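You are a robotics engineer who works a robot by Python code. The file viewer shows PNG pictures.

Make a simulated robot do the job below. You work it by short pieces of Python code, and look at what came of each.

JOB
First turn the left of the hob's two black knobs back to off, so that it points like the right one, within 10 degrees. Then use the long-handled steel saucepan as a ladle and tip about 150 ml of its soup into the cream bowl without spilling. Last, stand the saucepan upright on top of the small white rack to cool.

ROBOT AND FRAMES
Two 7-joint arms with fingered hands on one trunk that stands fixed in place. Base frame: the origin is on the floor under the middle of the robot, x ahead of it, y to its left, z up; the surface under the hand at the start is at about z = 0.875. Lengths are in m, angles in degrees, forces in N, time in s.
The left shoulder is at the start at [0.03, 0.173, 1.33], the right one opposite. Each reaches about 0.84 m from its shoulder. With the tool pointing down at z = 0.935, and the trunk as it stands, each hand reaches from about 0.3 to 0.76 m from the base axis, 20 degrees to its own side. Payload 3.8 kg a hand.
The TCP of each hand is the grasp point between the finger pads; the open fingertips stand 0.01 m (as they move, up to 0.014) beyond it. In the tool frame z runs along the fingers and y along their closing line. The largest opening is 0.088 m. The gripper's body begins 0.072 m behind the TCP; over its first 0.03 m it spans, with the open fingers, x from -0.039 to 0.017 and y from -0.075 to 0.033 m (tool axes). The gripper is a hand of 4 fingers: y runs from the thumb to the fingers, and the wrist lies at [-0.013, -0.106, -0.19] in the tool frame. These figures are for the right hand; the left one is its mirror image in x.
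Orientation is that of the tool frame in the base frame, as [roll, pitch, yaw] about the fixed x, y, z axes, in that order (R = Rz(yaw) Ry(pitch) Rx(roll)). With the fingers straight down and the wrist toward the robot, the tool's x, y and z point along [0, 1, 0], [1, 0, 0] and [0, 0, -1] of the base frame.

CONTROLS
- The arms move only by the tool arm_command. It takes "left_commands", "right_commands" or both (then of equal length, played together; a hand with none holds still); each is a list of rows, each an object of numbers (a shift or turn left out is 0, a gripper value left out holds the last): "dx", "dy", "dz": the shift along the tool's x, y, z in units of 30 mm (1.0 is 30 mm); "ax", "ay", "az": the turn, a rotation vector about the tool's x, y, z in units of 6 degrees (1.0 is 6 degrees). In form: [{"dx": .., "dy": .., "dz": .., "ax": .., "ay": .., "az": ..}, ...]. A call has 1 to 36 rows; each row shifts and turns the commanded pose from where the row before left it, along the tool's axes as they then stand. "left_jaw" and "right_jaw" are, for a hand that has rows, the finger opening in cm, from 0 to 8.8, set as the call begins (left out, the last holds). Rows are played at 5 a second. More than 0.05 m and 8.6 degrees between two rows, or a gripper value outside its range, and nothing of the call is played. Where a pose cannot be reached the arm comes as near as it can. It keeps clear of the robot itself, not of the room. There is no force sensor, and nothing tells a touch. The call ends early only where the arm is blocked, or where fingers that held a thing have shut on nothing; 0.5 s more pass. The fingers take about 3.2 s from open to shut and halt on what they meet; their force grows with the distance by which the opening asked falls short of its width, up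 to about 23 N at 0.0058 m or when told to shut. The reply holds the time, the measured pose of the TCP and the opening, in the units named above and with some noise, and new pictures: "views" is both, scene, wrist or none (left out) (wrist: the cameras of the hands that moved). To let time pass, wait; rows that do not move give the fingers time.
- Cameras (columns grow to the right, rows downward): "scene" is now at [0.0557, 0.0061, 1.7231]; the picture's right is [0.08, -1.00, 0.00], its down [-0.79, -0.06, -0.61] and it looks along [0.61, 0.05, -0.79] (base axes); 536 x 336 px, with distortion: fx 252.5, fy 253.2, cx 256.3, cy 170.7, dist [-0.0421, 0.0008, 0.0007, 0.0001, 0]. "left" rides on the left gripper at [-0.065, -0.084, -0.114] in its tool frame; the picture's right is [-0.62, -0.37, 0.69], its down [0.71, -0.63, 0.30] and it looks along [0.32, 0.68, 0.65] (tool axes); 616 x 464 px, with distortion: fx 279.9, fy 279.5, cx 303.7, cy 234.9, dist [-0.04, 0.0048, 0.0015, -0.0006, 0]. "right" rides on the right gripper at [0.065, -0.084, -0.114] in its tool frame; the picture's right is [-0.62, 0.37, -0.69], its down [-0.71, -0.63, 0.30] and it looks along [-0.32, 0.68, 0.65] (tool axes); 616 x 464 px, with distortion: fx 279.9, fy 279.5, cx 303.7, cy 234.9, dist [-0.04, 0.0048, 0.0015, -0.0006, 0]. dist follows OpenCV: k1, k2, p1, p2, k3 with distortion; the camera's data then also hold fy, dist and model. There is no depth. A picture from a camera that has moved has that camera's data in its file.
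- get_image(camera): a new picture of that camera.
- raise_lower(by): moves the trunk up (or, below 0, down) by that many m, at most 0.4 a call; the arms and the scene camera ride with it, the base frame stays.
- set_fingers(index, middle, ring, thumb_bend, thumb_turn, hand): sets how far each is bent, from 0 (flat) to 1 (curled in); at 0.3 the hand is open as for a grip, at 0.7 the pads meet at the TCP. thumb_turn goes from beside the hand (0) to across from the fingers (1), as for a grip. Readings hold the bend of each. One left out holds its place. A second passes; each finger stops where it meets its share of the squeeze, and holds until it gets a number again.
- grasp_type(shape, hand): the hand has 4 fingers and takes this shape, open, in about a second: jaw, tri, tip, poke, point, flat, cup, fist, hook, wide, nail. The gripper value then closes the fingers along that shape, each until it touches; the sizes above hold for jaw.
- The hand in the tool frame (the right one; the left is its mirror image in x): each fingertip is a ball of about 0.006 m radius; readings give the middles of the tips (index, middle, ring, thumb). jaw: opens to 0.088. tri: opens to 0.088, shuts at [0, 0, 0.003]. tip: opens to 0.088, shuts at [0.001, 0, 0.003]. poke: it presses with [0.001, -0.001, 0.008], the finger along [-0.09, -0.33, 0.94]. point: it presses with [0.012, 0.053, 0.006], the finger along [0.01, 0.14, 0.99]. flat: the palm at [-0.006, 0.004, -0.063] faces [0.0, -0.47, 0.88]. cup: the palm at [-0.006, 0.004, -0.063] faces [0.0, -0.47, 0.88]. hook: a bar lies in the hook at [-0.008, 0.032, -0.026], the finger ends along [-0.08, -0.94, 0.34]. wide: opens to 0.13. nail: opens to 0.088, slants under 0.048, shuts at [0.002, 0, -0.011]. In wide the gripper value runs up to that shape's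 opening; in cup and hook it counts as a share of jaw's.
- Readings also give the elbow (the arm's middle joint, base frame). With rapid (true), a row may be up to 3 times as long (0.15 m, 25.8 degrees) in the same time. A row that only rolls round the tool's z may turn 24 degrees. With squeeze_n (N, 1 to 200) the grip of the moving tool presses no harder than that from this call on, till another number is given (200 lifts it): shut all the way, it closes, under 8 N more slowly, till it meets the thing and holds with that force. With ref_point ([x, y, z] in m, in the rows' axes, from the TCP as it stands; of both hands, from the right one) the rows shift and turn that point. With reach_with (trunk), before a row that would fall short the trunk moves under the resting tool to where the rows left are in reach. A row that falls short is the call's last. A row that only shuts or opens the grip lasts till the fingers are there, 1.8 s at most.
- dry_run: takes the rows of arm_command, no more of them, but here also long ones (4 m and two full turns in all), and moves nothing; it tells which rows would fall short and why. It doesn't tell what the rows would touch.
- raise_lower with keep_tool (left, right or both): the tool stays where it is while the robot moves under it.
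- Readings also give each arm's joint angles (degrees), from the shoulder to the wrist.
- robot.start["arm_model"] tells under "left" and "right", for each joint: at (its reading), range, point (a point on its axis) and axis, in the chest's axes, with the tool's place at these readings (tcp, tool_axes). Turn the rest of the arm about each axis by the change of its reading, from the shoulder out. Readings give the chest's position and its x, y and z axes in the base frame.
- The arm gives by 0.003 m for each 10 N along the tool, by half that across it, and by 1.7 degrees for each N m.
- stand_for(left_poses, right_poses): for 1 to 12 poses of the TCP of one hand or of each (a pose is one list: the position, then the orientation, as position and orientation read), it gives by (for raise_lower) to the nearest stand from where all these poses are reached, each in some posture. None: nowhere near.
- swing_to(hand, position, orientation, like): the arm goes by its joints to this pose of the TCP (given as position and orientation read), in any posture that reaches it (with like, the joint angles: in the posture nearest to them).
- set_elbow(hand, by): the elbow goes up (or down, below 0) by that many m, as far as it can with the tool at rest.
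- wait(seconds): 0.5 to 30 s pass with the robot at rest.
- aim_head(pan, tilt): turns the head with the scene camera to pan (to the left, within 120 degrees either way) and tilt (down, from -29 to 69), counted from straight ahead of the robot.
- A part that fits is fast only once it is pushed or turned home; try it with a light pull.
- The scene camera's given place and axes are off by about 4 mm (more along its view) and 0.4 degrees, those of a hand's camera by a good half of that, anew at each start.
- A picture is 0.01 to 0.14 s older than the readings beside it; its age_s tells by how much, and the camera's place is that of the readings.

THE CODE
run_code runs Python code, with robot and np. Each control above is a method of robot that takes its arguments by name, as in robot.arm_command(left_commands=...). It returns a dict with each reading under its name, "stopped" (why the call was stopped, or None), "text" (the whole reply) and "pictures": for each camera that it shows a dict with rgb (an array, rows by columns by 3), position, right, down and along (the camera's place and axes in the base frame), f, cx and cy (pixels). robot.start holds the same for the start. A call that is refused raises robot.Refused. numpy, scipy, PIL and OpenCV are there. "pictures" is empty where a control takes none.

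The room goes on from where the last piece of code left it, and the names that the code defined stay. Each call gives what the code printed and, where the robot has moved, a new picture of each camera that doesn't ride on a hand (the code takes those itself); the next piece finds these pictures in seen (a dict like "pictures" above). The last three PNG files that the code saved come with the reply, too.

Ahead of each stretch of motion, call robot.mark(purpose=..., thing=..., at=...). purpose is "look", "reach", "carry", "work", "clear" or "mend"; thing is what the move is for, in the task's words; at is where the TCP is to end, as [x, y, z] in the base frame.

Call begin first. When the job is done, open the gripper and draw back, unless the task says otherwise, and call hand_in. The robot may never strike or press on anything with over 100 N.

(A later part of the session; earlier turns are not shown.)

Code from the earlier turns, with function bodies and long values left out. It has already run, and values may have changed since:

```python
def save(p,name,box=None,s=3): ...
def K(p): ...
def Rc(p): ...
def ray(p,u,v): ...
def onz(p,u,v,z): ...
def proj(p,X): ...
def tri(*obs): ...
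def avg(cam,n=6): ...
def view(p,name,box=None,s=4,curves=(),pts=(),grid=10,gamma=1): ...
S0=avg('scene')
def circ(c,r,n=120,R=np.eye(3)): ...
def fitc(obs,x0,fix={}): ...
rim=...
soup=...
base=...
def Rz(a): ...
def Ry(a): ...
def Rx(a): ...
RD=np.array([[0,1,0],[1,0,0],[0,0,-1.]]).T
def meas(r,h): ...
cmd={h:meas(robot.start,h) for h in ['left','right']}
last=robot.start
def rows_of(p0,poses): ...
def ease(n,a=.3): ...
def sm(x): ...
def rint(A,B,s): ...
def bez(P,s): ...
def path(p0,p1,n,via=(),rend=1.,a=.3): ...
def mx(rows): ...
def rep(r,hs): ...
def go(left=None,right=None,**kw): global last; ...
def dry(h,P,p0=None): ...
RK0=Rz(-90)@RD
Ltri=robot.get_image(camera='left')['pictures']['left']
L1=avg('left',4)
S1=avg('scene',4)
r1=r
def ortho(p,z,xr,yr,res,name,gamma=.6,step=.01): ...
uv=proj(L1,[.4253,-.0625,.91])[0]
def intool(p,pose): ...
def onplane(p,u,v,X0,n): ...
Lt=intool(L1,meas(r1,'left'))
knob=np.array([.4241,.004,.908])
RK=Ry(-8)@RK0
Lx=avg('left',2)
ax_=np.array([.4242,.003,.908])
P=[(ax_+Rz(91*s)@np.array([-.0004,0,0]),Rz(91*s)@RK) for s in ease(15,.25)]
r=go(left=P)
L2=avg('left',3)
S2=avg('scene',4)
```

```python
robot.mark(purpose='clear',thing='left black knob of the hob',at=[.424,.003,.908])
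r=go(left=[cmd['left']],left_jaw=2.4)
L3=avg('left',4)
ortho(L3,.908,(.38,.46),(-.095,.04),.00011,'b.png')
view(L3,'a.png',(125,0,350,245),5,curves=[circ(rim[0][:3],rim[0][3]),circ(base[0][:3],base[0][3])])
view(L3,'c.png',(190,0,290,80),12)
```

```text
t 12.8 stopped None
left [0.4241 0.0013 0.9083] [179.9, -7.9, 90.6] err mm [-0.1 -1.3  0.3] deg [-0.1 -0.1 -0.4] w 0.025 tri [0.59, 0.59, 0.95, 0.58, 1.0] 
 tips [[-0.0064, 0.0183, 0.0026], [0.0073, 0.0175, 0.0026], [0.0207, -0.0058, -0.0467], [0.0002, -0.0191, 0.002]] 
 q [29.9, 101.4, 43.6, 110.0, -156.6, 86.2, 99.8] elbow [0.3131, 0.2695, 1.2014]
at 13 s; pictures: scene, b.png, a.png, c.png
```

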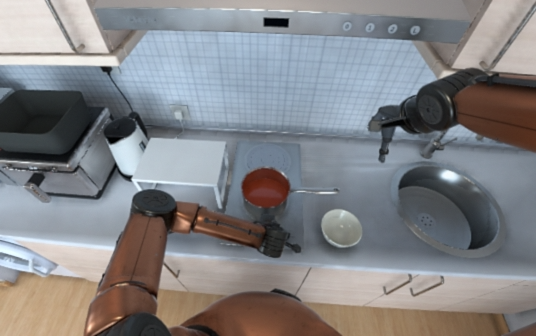

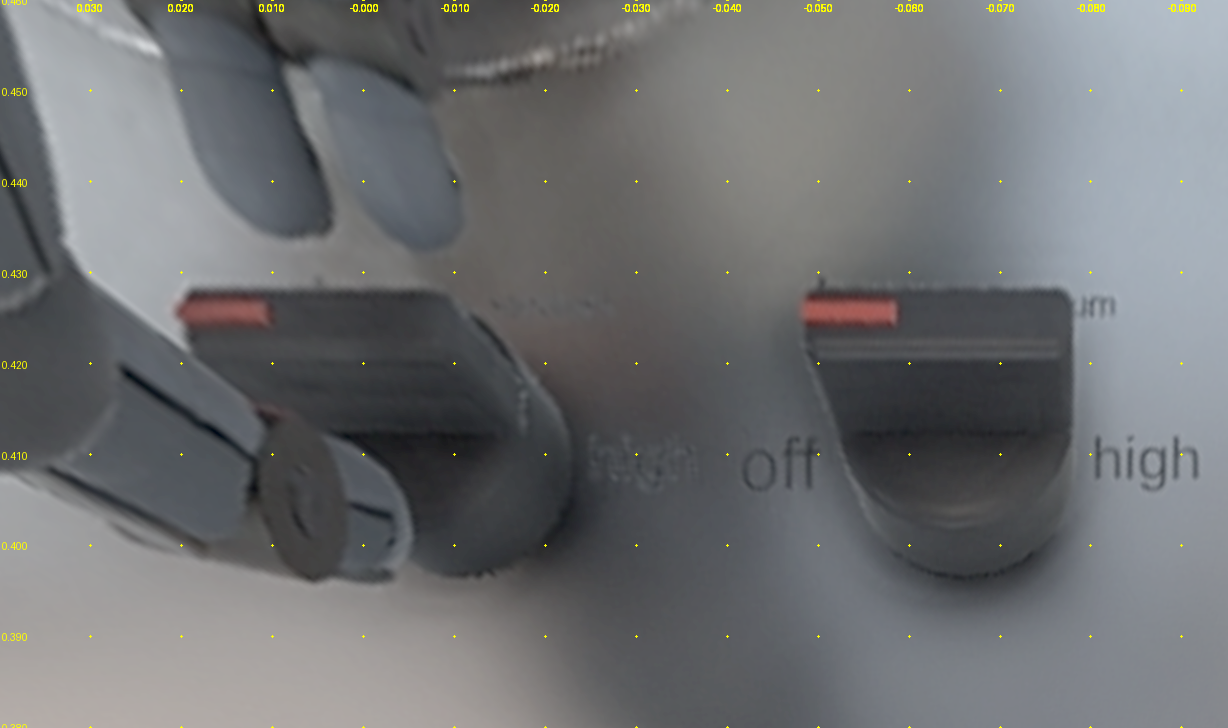

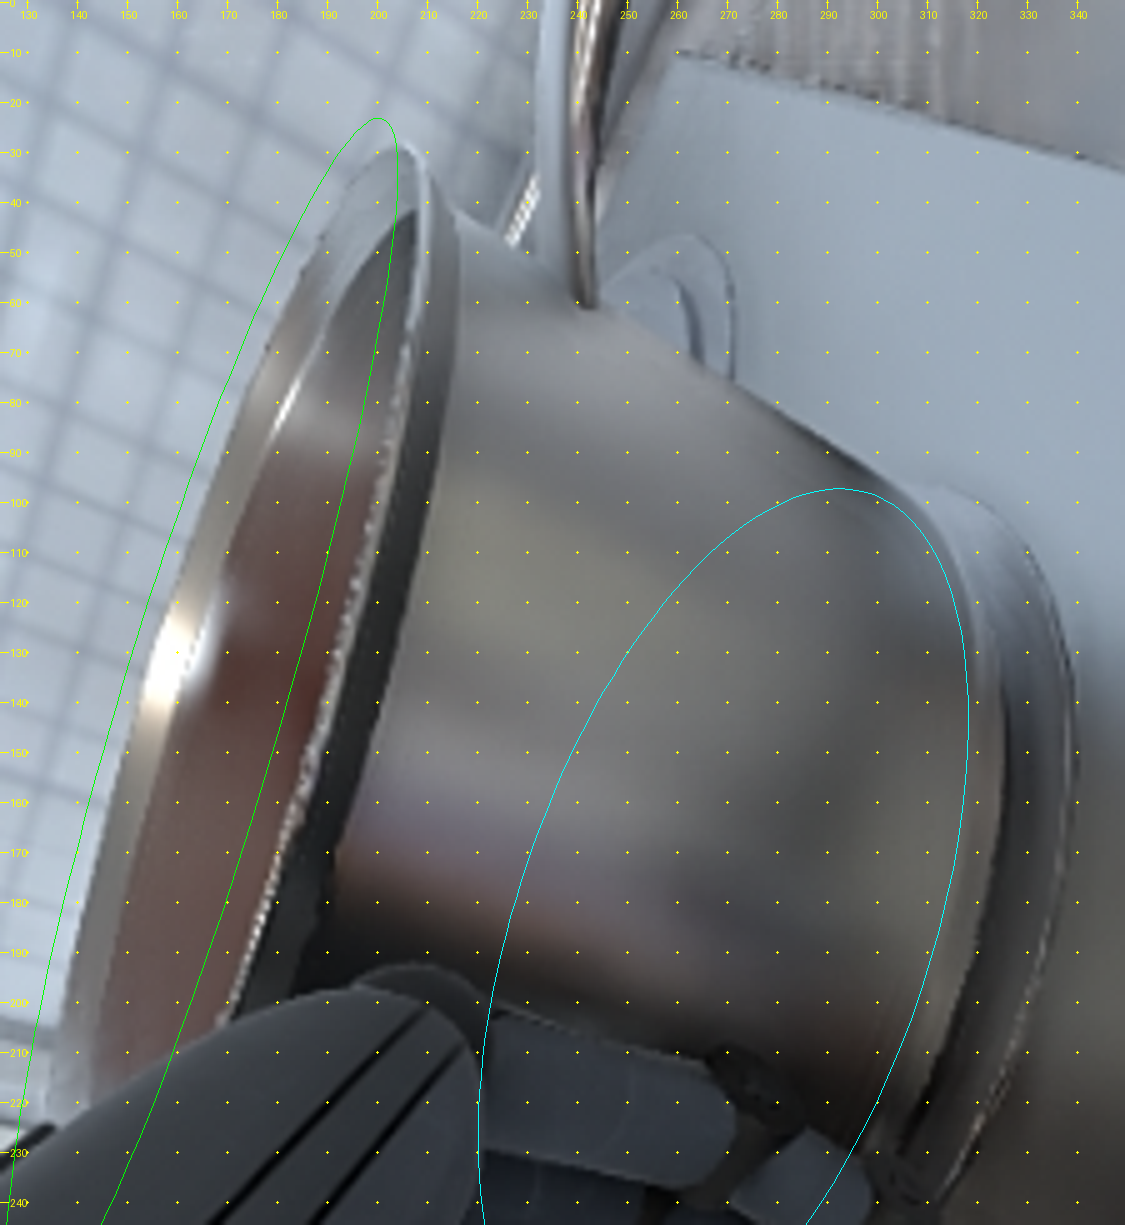

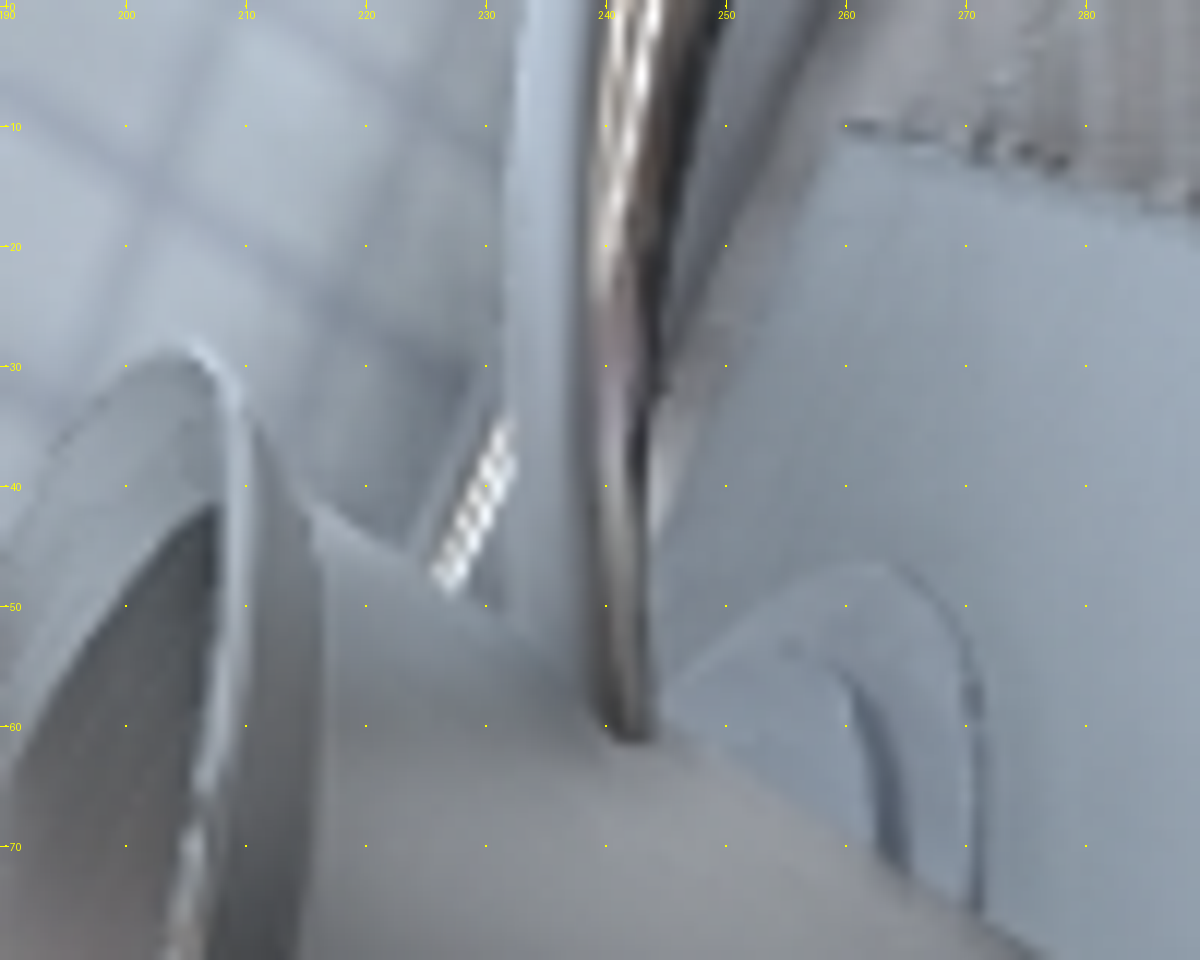

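```python
robot.mark(purpose='reach',thing='long-handled steel saucepan',at=[.585,-.125,.945])
r=robot.grasp_type(shape='hook',hand='right'); last=r; rep(r,['right']); rh=r
Rh=avg('right',3); Sh=avg('scene',4)
view(Rh,'a.png',(200,150,560,464),3.5,gamma=.6,grid=20)
view(Sh,'b.png',(345,85,440,175),10,gamma=.6)
```

```text
t 14.4 stopped None
right [ 0.467  -0.2267  1.3231] [-180.0, 0.0, 89.9] err mm [0.2 0.1 0.1] deg [0. 0. 0.] w 0.0401 hook [0.56, 0.48, 0.53, 0.33, 0.13] 
 tips [[0.0061, 0.0306, -0.0111], [-0.0087, 0.034, -0.0056], [-0.0238, 0.0293, -0.0117], [0.0416, 0.0415, -0.0356]] 
 q [2.4, 4.1, 2.7, 117.4, -40.7, 25.4, 25.6] elbow [0.0902, -0.2849, 1.6302]
at 14 s; pictures: scene, a.png, b.png
```

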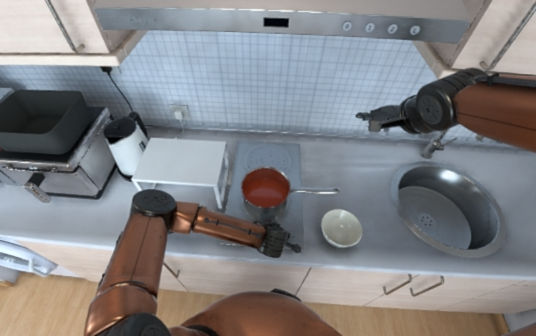

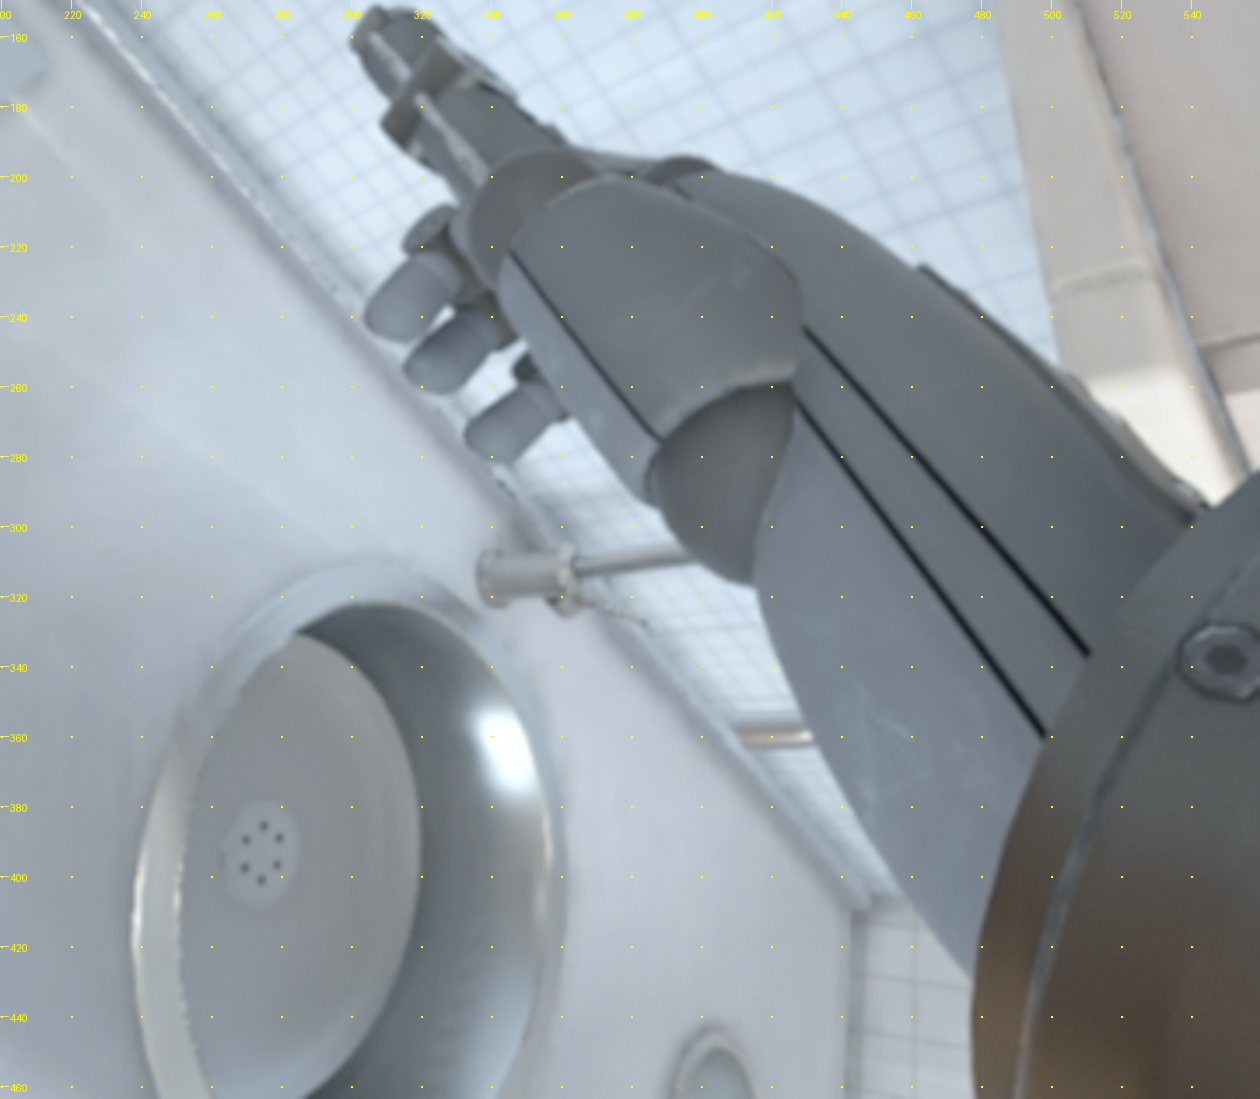

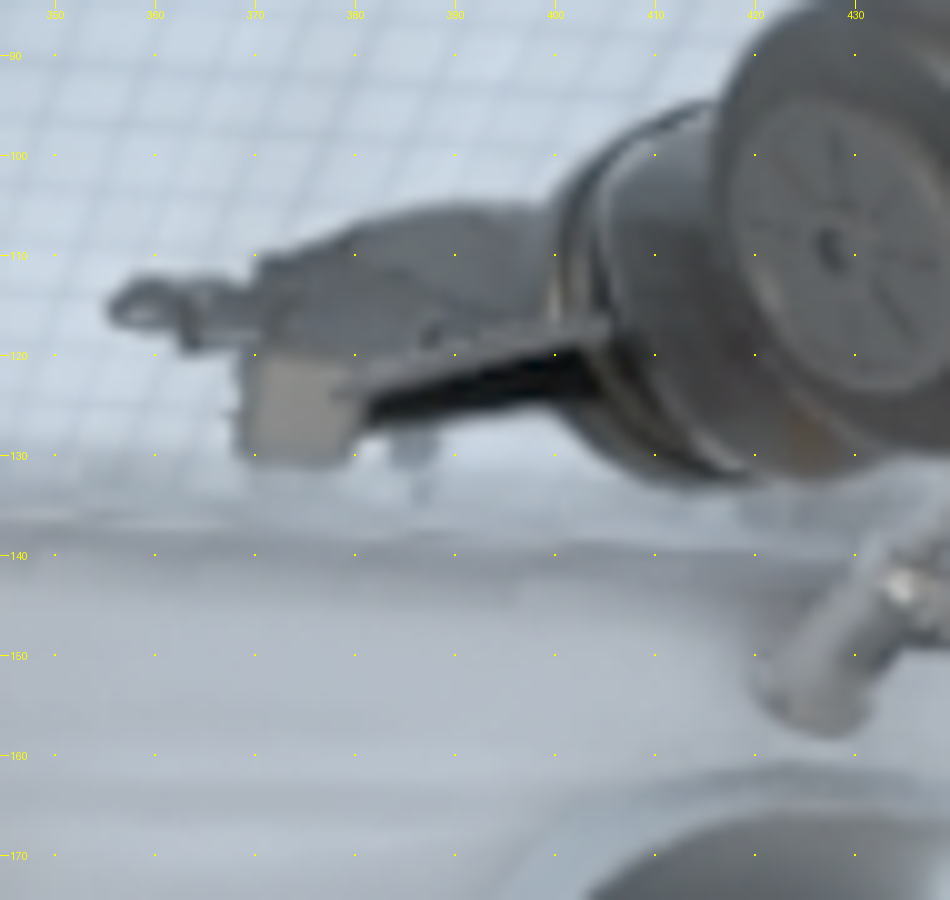

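```python
view(L2,'a.png',(160,180,350,355),6.5,gamma=.55)
view(Ltri,'b.png',(160,180,400,410),5,gamma=.55)
view(L1,'c.png',(160,180,360,375),6,gamma=.55)
```

```text
at 14 s; pictures: a.png, b.png, c.png
```

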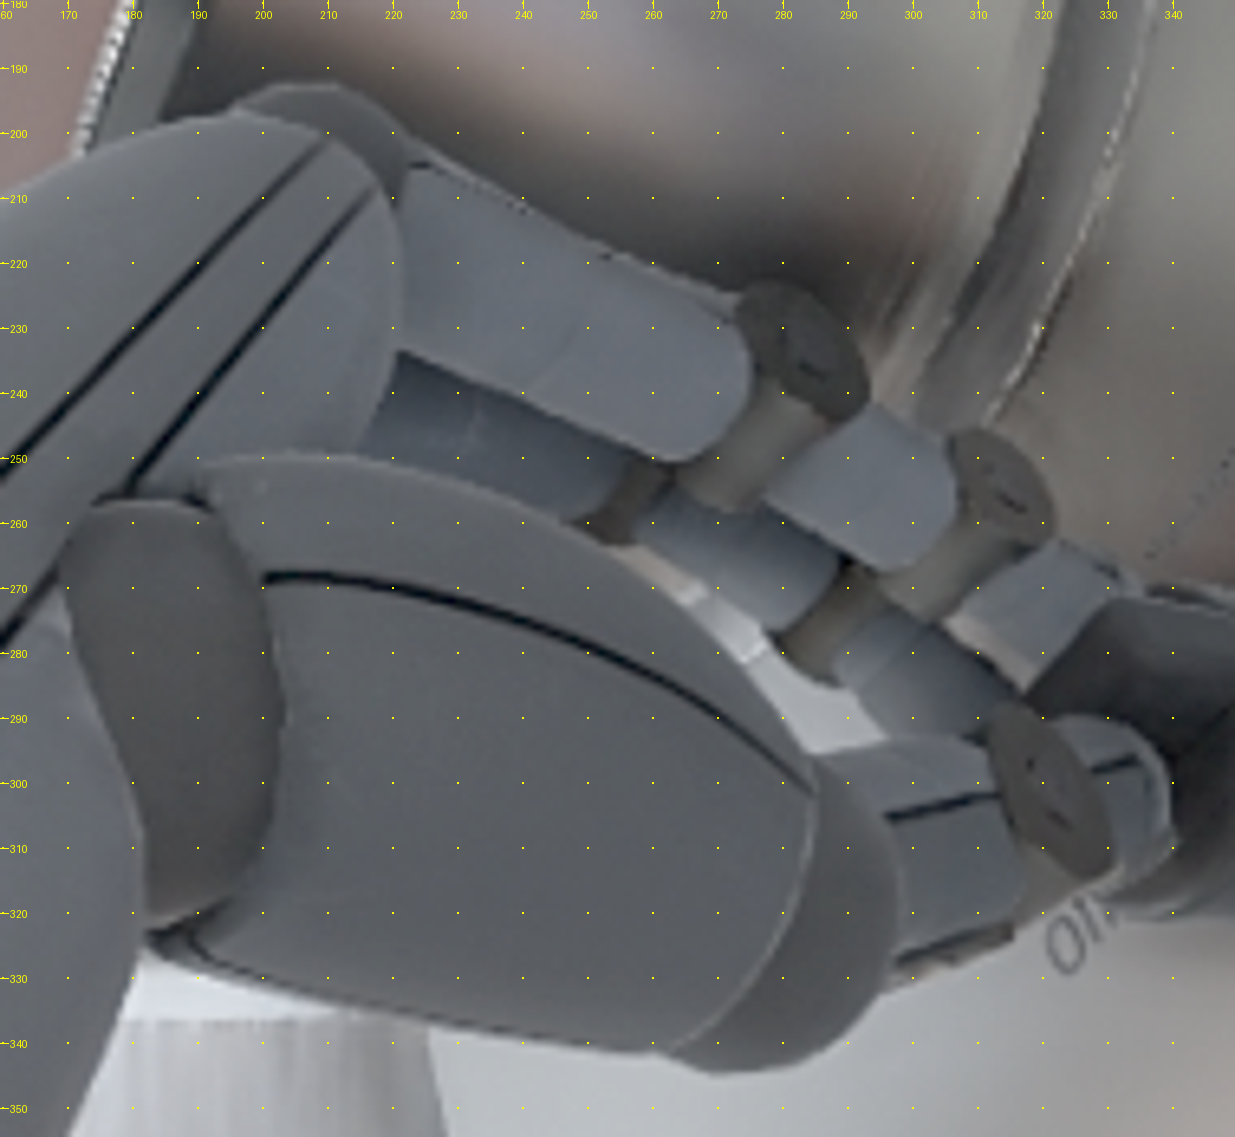

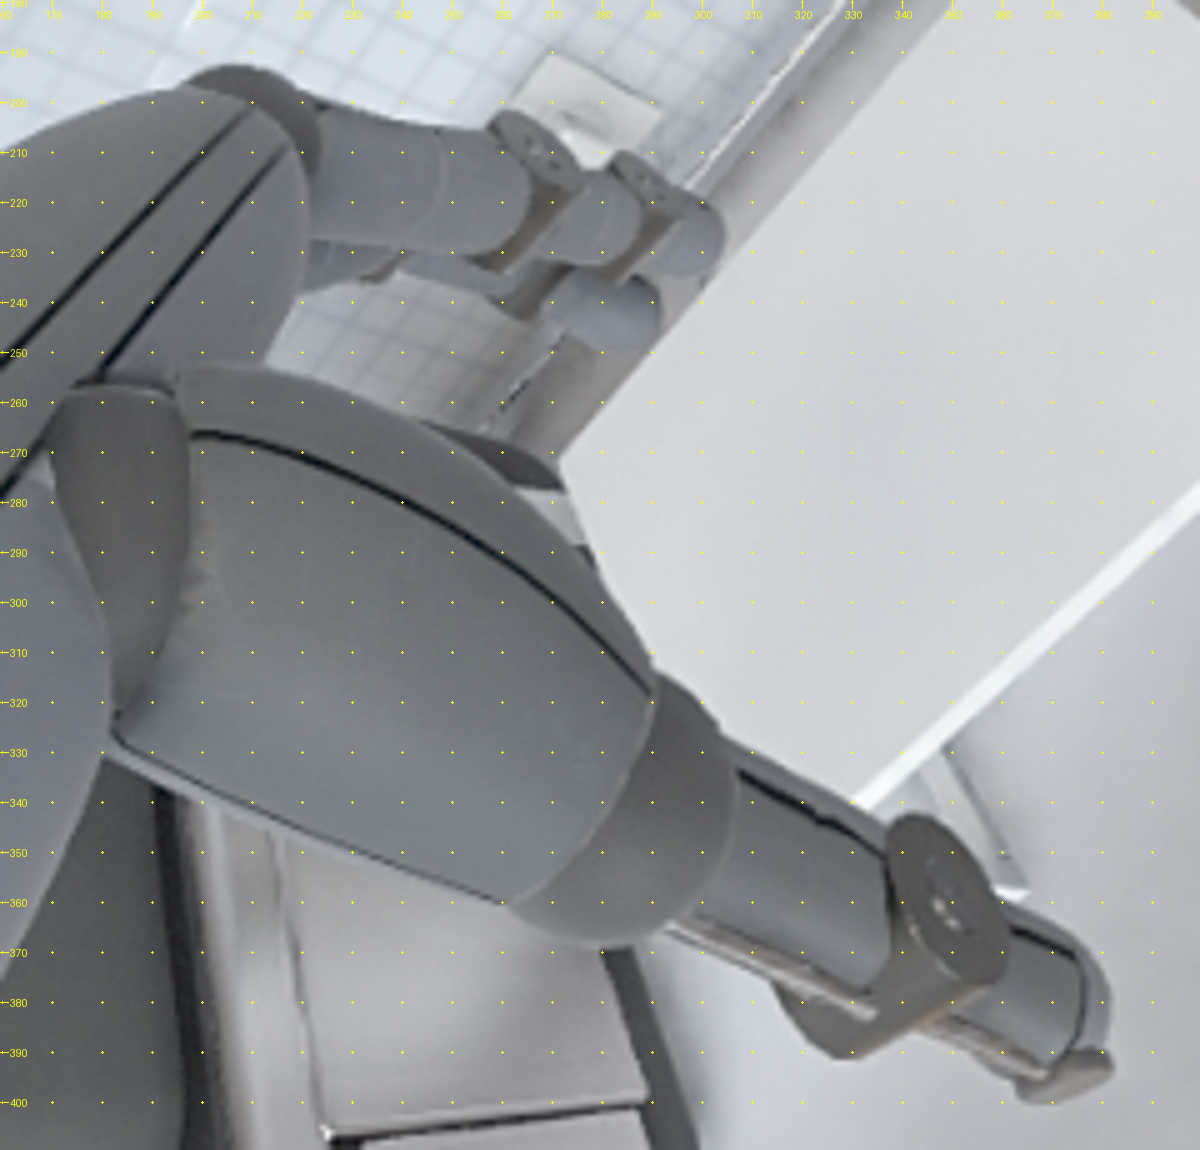

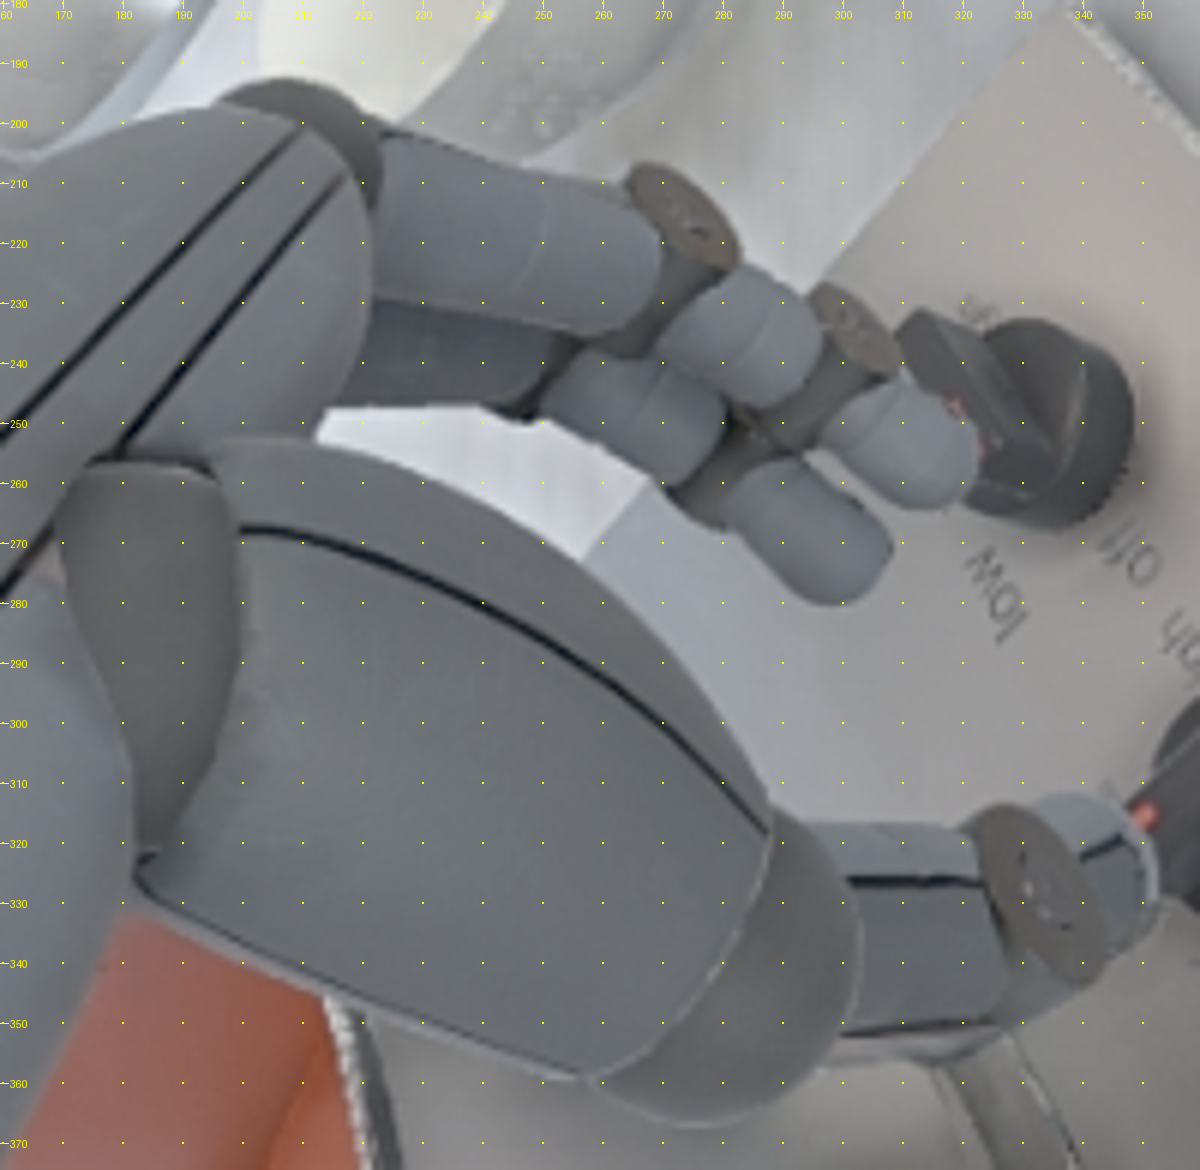

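```python
P0=np.array([0,.004,-.063]); nl=np.array([0,.883,.469]); nn=np.array([0,-.469,.883])
def pal(X): X=np.array(X)-P0; return np.round(np.array([X[0],X@nl,X@nn])*1e3,1)
def unpal(x,l,n): return P0+np.array([x,0,0])+l*nl+n*nn
f=lambda u,v,x: onplane(Lt,u,v,[x,0,0],[1,0,0])
for x in (-.006,-.008,-.01):
    m=f(206,209,x); print('mcp',m,pal(m),'r',17/280*np.linalg.norm(m-Lt['position'])*.92)
m=f(206,209,-.008)
for nm,pp,dd,tip in [('.3',(267,209.5),(288.5,216),[-.007,.049,.002]),('.55',(273.3,216),(302,234.5),[-.007,.0217,.0031]),('.68',(283,233.5),(313.5,255),[-.007,.006,.0046])]:
    a=f(*pp,-.015);b=f(*dd,-.0138); print(nm,pal(a),pal(b),pal(tip),np.linalg.norm((a-m)[1:]),np.linalg.norm((b-a)[1:]),np.linalg.norm((tip-b)[1:]))
print([pal(t) for t in rh['right_fingertips']],pal([-.008,.032,-.026]))
print([pal(t) for t in [[0.0213, -0.0074, -0.0417],[0.0212, -0.0062, -0.0456],[0.02, -0.0059, -0.0507],[0.0208, -0.0036, -0.0548]]])
for x in (-.004,-.008,-.012):
    print('cmc',pal(f(198,290,x)),'tmcp',pal(f(277,339,x)))
Rt=intool(Rh,meas(rh,'right')); print(proj(Rt,np.array(rh['right_fingertips'])))
for x in (.02,.025,.03): print('hook tmcp',pal(onplane(Rt,356,215,[x,0,0],[1,0,0])))
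for x in (.004,.008,.012): print('hook cmc',pal(onplane(Rt,414,288,[x,0,0],[1,0,0])))
# handle root profile from the side view
for nm,u,v,x in [('top far',233,0,.571),('top far',231.5,25,.571),('top far',232.5,50,.573),('bot',250.5,0,.555),('bot',245,25,.554),('bot',243.7,45,.552),('bot',244,61,.551),('top near',239,0,.554),('top near',238.5,25,.553),('top near',239,58,.551)]:
    print(nm,onplane(L3,u,v,[x,0,0],[1,0,0]))
```

```text
mcp [-0.006   0.0259 -0.0667] [ -6.   17.6 -13.5] r 0.007382745386256814
mcp [-0.008   0.0223 -0.0683] [ -8.   13.6 -13.2] r 0.007133005529022075
mcp [-0.01    0.0186 -0.0699] [-10.    9.7 -12.9] r 0.0068832656717873345
.3 [-15.   38.8  10.3] [-13.8  54.8  24.4] [-7.  70.2 36.3] 0.03450419013239555 0.02123688914142709 0.01951734762157349
.55 [-15.   36.4  14.7] [-13.8  42.3  34.6] [-7.  46.6 50.1] 0.03601066656529266 0.02074555862516971 0.016085756308361367
.68 [-15.   24.2  22. ] [-13.8  27.   42.3] [-7.  33.5 58.8] 0.03679160180446531 0.020447219429163308 0.01770820616119787
[array([ 6.1, 47.8, 33.4]), array([-8.7, 53.4, 36.6]), array([-23.8,  46.4,  33.4]), array([41.6, 46. ,  6.6])] [-8.  42.1 19.5]
[array([21.3, -0.1, 24.2]), array([21.2, -0.8, 20.1]), array([20. , -3. , 15.5]), array([20.8, -2.9, 10.8])]
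cmc [ -4.  -28.1   1.4] tmcp [ -4.  -29.4  32.1]
cmc [ -8.  -32.9   1. ] tmcp [ -8.  -34.   29.7]
cmc [-12.  -37.6   0.6] tmcp [-12.  -38.7  27.3]
[[315.4347 237.6205]
 [325.1657 253.374 ]
 [344.3578 272.5597]
 [315.0111 162.6085]]
hook tmcp [20.   6.9  3.3]
hook tmcp [25.  -5.1  2.4]
hook tmcp [ 30.  -17.2   1.5]
hook cmc [  4.  -30.7  -0.2]
hook cmc [  8.  -35.5  -0.5]
hook cmc [ 12.  -40.2  -0.8]
top far [ 0.571  -0.0945  0.9745]
top far [ 0.571  -0.0818  0.9696]
top far [ 0.573  -0.0689  0.9625]
bot [ 0.555  -0.0991  0.9683]
bot [ 0.554  -0.0859  0.9657]
bot [ 0.552  -0.0758  0.9621]
bot [ 0.551  -0.0678  0.9582]
top near [ 0.554  -0.0952  0.9743]
top near [ 0.553  -0.0838  0.9694]
top near [ 0.551  -0.0678  0.9618]
at 14 s; pictures: none, as the robot has not moved
```

```python
RG=Rz(10)@Ry(-28)@RD
print(RG@nn,RG@nl)
hp=unpal(0,.009,0)           # palm point over the handle's axis
gw=np.array([.5615,-.127,.986])
G=(gw-RG@hp,RG); print(G[0])
pre=(G[0]+[0,-.004,.045],RG)
N=18
PR=path(cmd['right'],pre,N,via=[[.58,-.14,1.13]],rend=.9)
park=(np.array([.30,.20,1.10]),Rz(-55)@RD)
cmd['left']=(meas(last,'left')[0],meas(last,'left')[1])
PLp=path(cmd['left'],park,N,via=[[.42,.002,1.0],[.35,.06,1.07]])
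PL=[(p,rint(cmd['left'][1],park[1],sm((s-.07)/.93))) for (p,_),s in zip(PLp,ease(N))]
dry('left',PL);dry('right',PR)
lip0=np.array([.5624,.0154+.088,.982])
def pourpose(th,lip,yaw=0):
    Q=Rz(yaw)@Rx(-th); return (np.array(lip)+Q@(G[0]-lip0),Q@RG)
Pt=[pre,G,(G[0]+[0,0,.06],RG)]+[pourpose(th,[.449,-.27,1.03-th/1000]) for th in (10,20,30,40,50,60,70,80,50,20,0)]+[(G[0]+[.055,.0,.19],RG),(G[0]+[.055,.15,.19],RG),(G[0]+[.055,.29,.19],RG),(G[0]+[.055,.29,.145],RG)]
d=dry('right',Pt);print(d.keys())
```

```text
[ 0.0004  0.0001 -0.9998] [0.9846 0.1736 0.0004]
[ 0.5783 -0.124   0.9285]
(np.float64(0.0261), np.float64(7.16)) left hand would fall short: row 12, 13, 14, 15, 16, 18 (row 12: joint 4 at its end (1 is at the shoulder); short by 0.026 m and 6.0 degrees; another posture of the arm reaches the last pose; with reach_with the robot looks for a place from which the rows are in reach)
left fingertips at the last pose, as now bent (base frame): [[0.303, 0.181, 1.098], [0.315, 0.189, 1.098], [0.312, 0.217, 1.148], [0.288, 0.215, 1.099]]
(np.float64(0.0306), np.float64(2.62)) every row is in reach
right fingertips at the last pose, as now bent (base frame): [[0.597, -0.117, 0.999], [0.606, -0.132, 0.995], [0.602, -0.148, 0.997], [0.59, -0.083, 1.024]]
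(np.float64(0.4335), np.float64(30.0)) every row is in reach
right fingertips at the last pose, as now bent (base frame): [[0.652, 0.177, 1.099], [0.661, 0.163, 1.095], [0.657, 0.147, 1.097], [0.645, 0.211, 1.124]]
dict_keys(['stopped', 'text', 'every row is in reach', 'right fingertips at the last pose, as now bent (base frame)', 'pictures'])
at 14 s; pictures: scene
```

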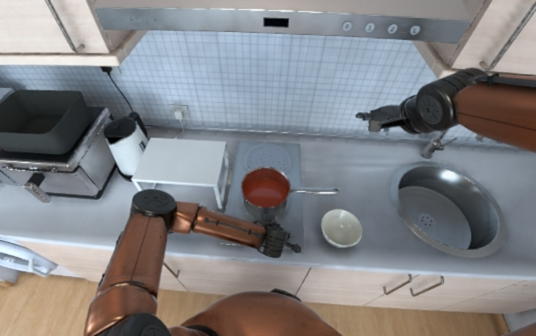

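```python
park=(np.array([.335,.22,1.10]),Rz(-60)@RD)
N=16
PR=path(cmd['right'],pre,N,via=[[.58,-.14,1.13]],rend=.9)
PLp=path(cmd['left'],park,N,via=[[.42,.002,1.0],[.39,.07,1.06]])
PL=[(p,rint(cmd['left'][1],park[1],np.clip((s-.05)/.95,0,1))) for (p,_),s in zip(PLp,ease(N))]
dry('left',PL);dry('right',PR)
for p,R in PL: print(p, np.linalg.norm(p+R@[.013,-.106,-.19]-[.03,.173,1.33]).round(3))
```

```text
(np.float64(0.0293), np.float64(5.74)) every row is in reach
left fingertips at the last pose, as now bent (base frame): [[0.337, 0.201, 1.098], [0.349, 0.208, 1.098], [0.349, 0.236, 1.148], [0.324, 0.236, 1.099]]
(np.float64(0.0344), np.float64(2.95)) every row is in reach
right fingertips at the last pose, as now bent (base frame): [[0.597, -0.117, 0.999], [0.606, -0.131, 0.995], [0.602, -0.147, 0.997], [0.59, -0.082, 1.024]]
[0.4241 0.0013 0.9114] 0.412
[0.4235 0.0018 0.9205] 0.406
[0.4221 0.0037 0.9356] 0.394
[0.4192 0.0087 0.9561] 0.376
[0.414  0.0194 0.9807] 0.352
[0.4068 0.0356 1.0041] 0.327
[0.3984 0.0553 1.0241] 0.306
[0.3893 0.0774 1.041 ] 0.289
[0.3799 0.1012 1.0553] 0.278
[0.3703 0.126  1.0676] 0.274
[0.3605 0.1516 1.0782] 0.275
[0.3513 0.1759 1.0869] 0.282
[0.3442 0.1951 1.0929] 0.29
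[0.3391 0.2089 1.097 ] 0.297
[0.336  0.2172 1.0993] 0.302
[0.335 0.22  1.1  ] 0.303
at 14 s; pictures: scene
```

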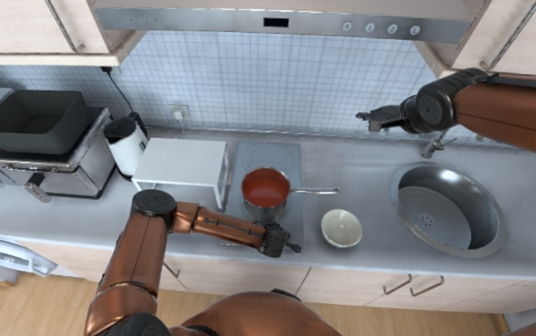

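```python
robot.mark(purpose='reach',thing='long-handled steel saucepan',at=[float(v) for v in G[0]])
r=go(left=PL,right=PR); r4=r
L4=avg('left',5);R4=avg('right',5);S4=avg('scene',4)
view(L4,'a.png',None,2,gamma=.8,grid=50)
view(R4,'b.png',None,2,gamma=.8,grid=50)
```

```text
t 18.8 stopped None
left [0.3343 0.2203 1.1007] [-179.9, -0.3, 30.3] err mm [-0.7  0.3  0.7] deg [ 0.2 -0.2  0.3] w 0.0247 tri [0.59, 0.59, 0.95, 0.58, 1.0] 
 tips [[-0.0064, 0.0183, 0.0026], [0.0073, 0.0175, 0.0026], [0.0207, -0.0058, -0.0467], [0.0002, -0.0191, 0.002]] 
 q [49.7, 26.0, 22.4, 135.7, -135.7, -14.5, 44.2] elbow [0.152, 0.3832, 1.548]
right [ 0.5804 -0.127   0.9735] [152.0, 0.1, 99.9] err mm [2.1 1.  0. ] deg [-0.1 -0.  -0.1] w 0.0398 hook [0.59, 0.53, 0.58, 0.73, 0.14] 
 tips [[0.007, 0.0277, -0.014], [-0.009, 0.0314, -0.0094], [-0.0242, 0.0265, -0.0132], [0.0419, 0.0401, -0.0351]] 
 q [-24.8, 86.4, -43.1, 103.0, -4.4, -64.7, 26.5] elbow [0.3331, -0.0669, 1.3645]
at 19 s; pictures: scene, a.png, b.png
```

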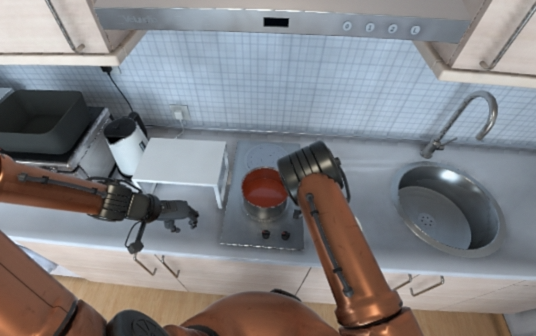

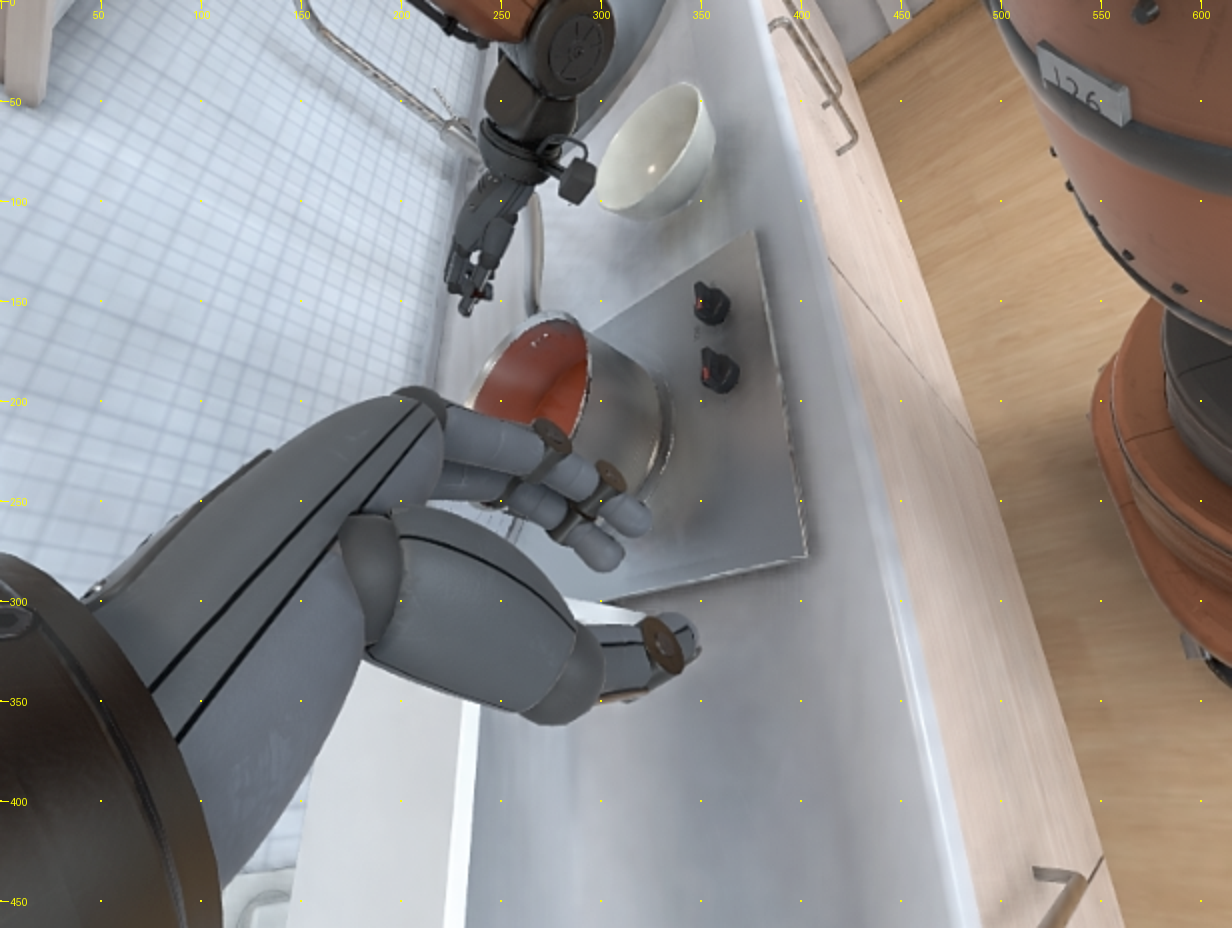

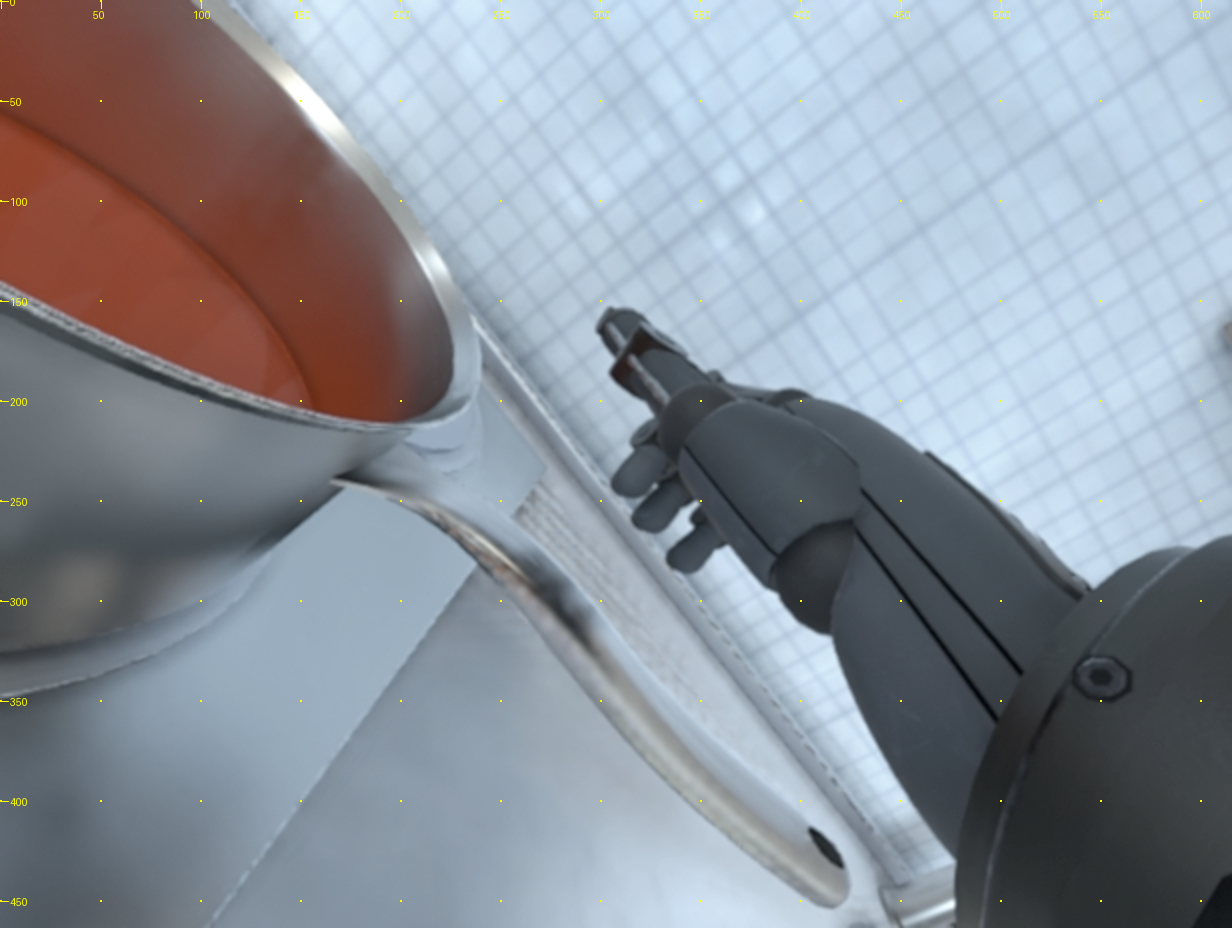

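```python
view(R4,'a.png',(150,190,440,464),4.5,gamma=.9)
view(R4,'b.png',(0,0,260,360),3.5,gamma=.9)
view(L4,'c.png',(210,30,385,215),7,gamma=.75)
```

```text
at 19 s; pictures: a.png, b.png, c.png
```

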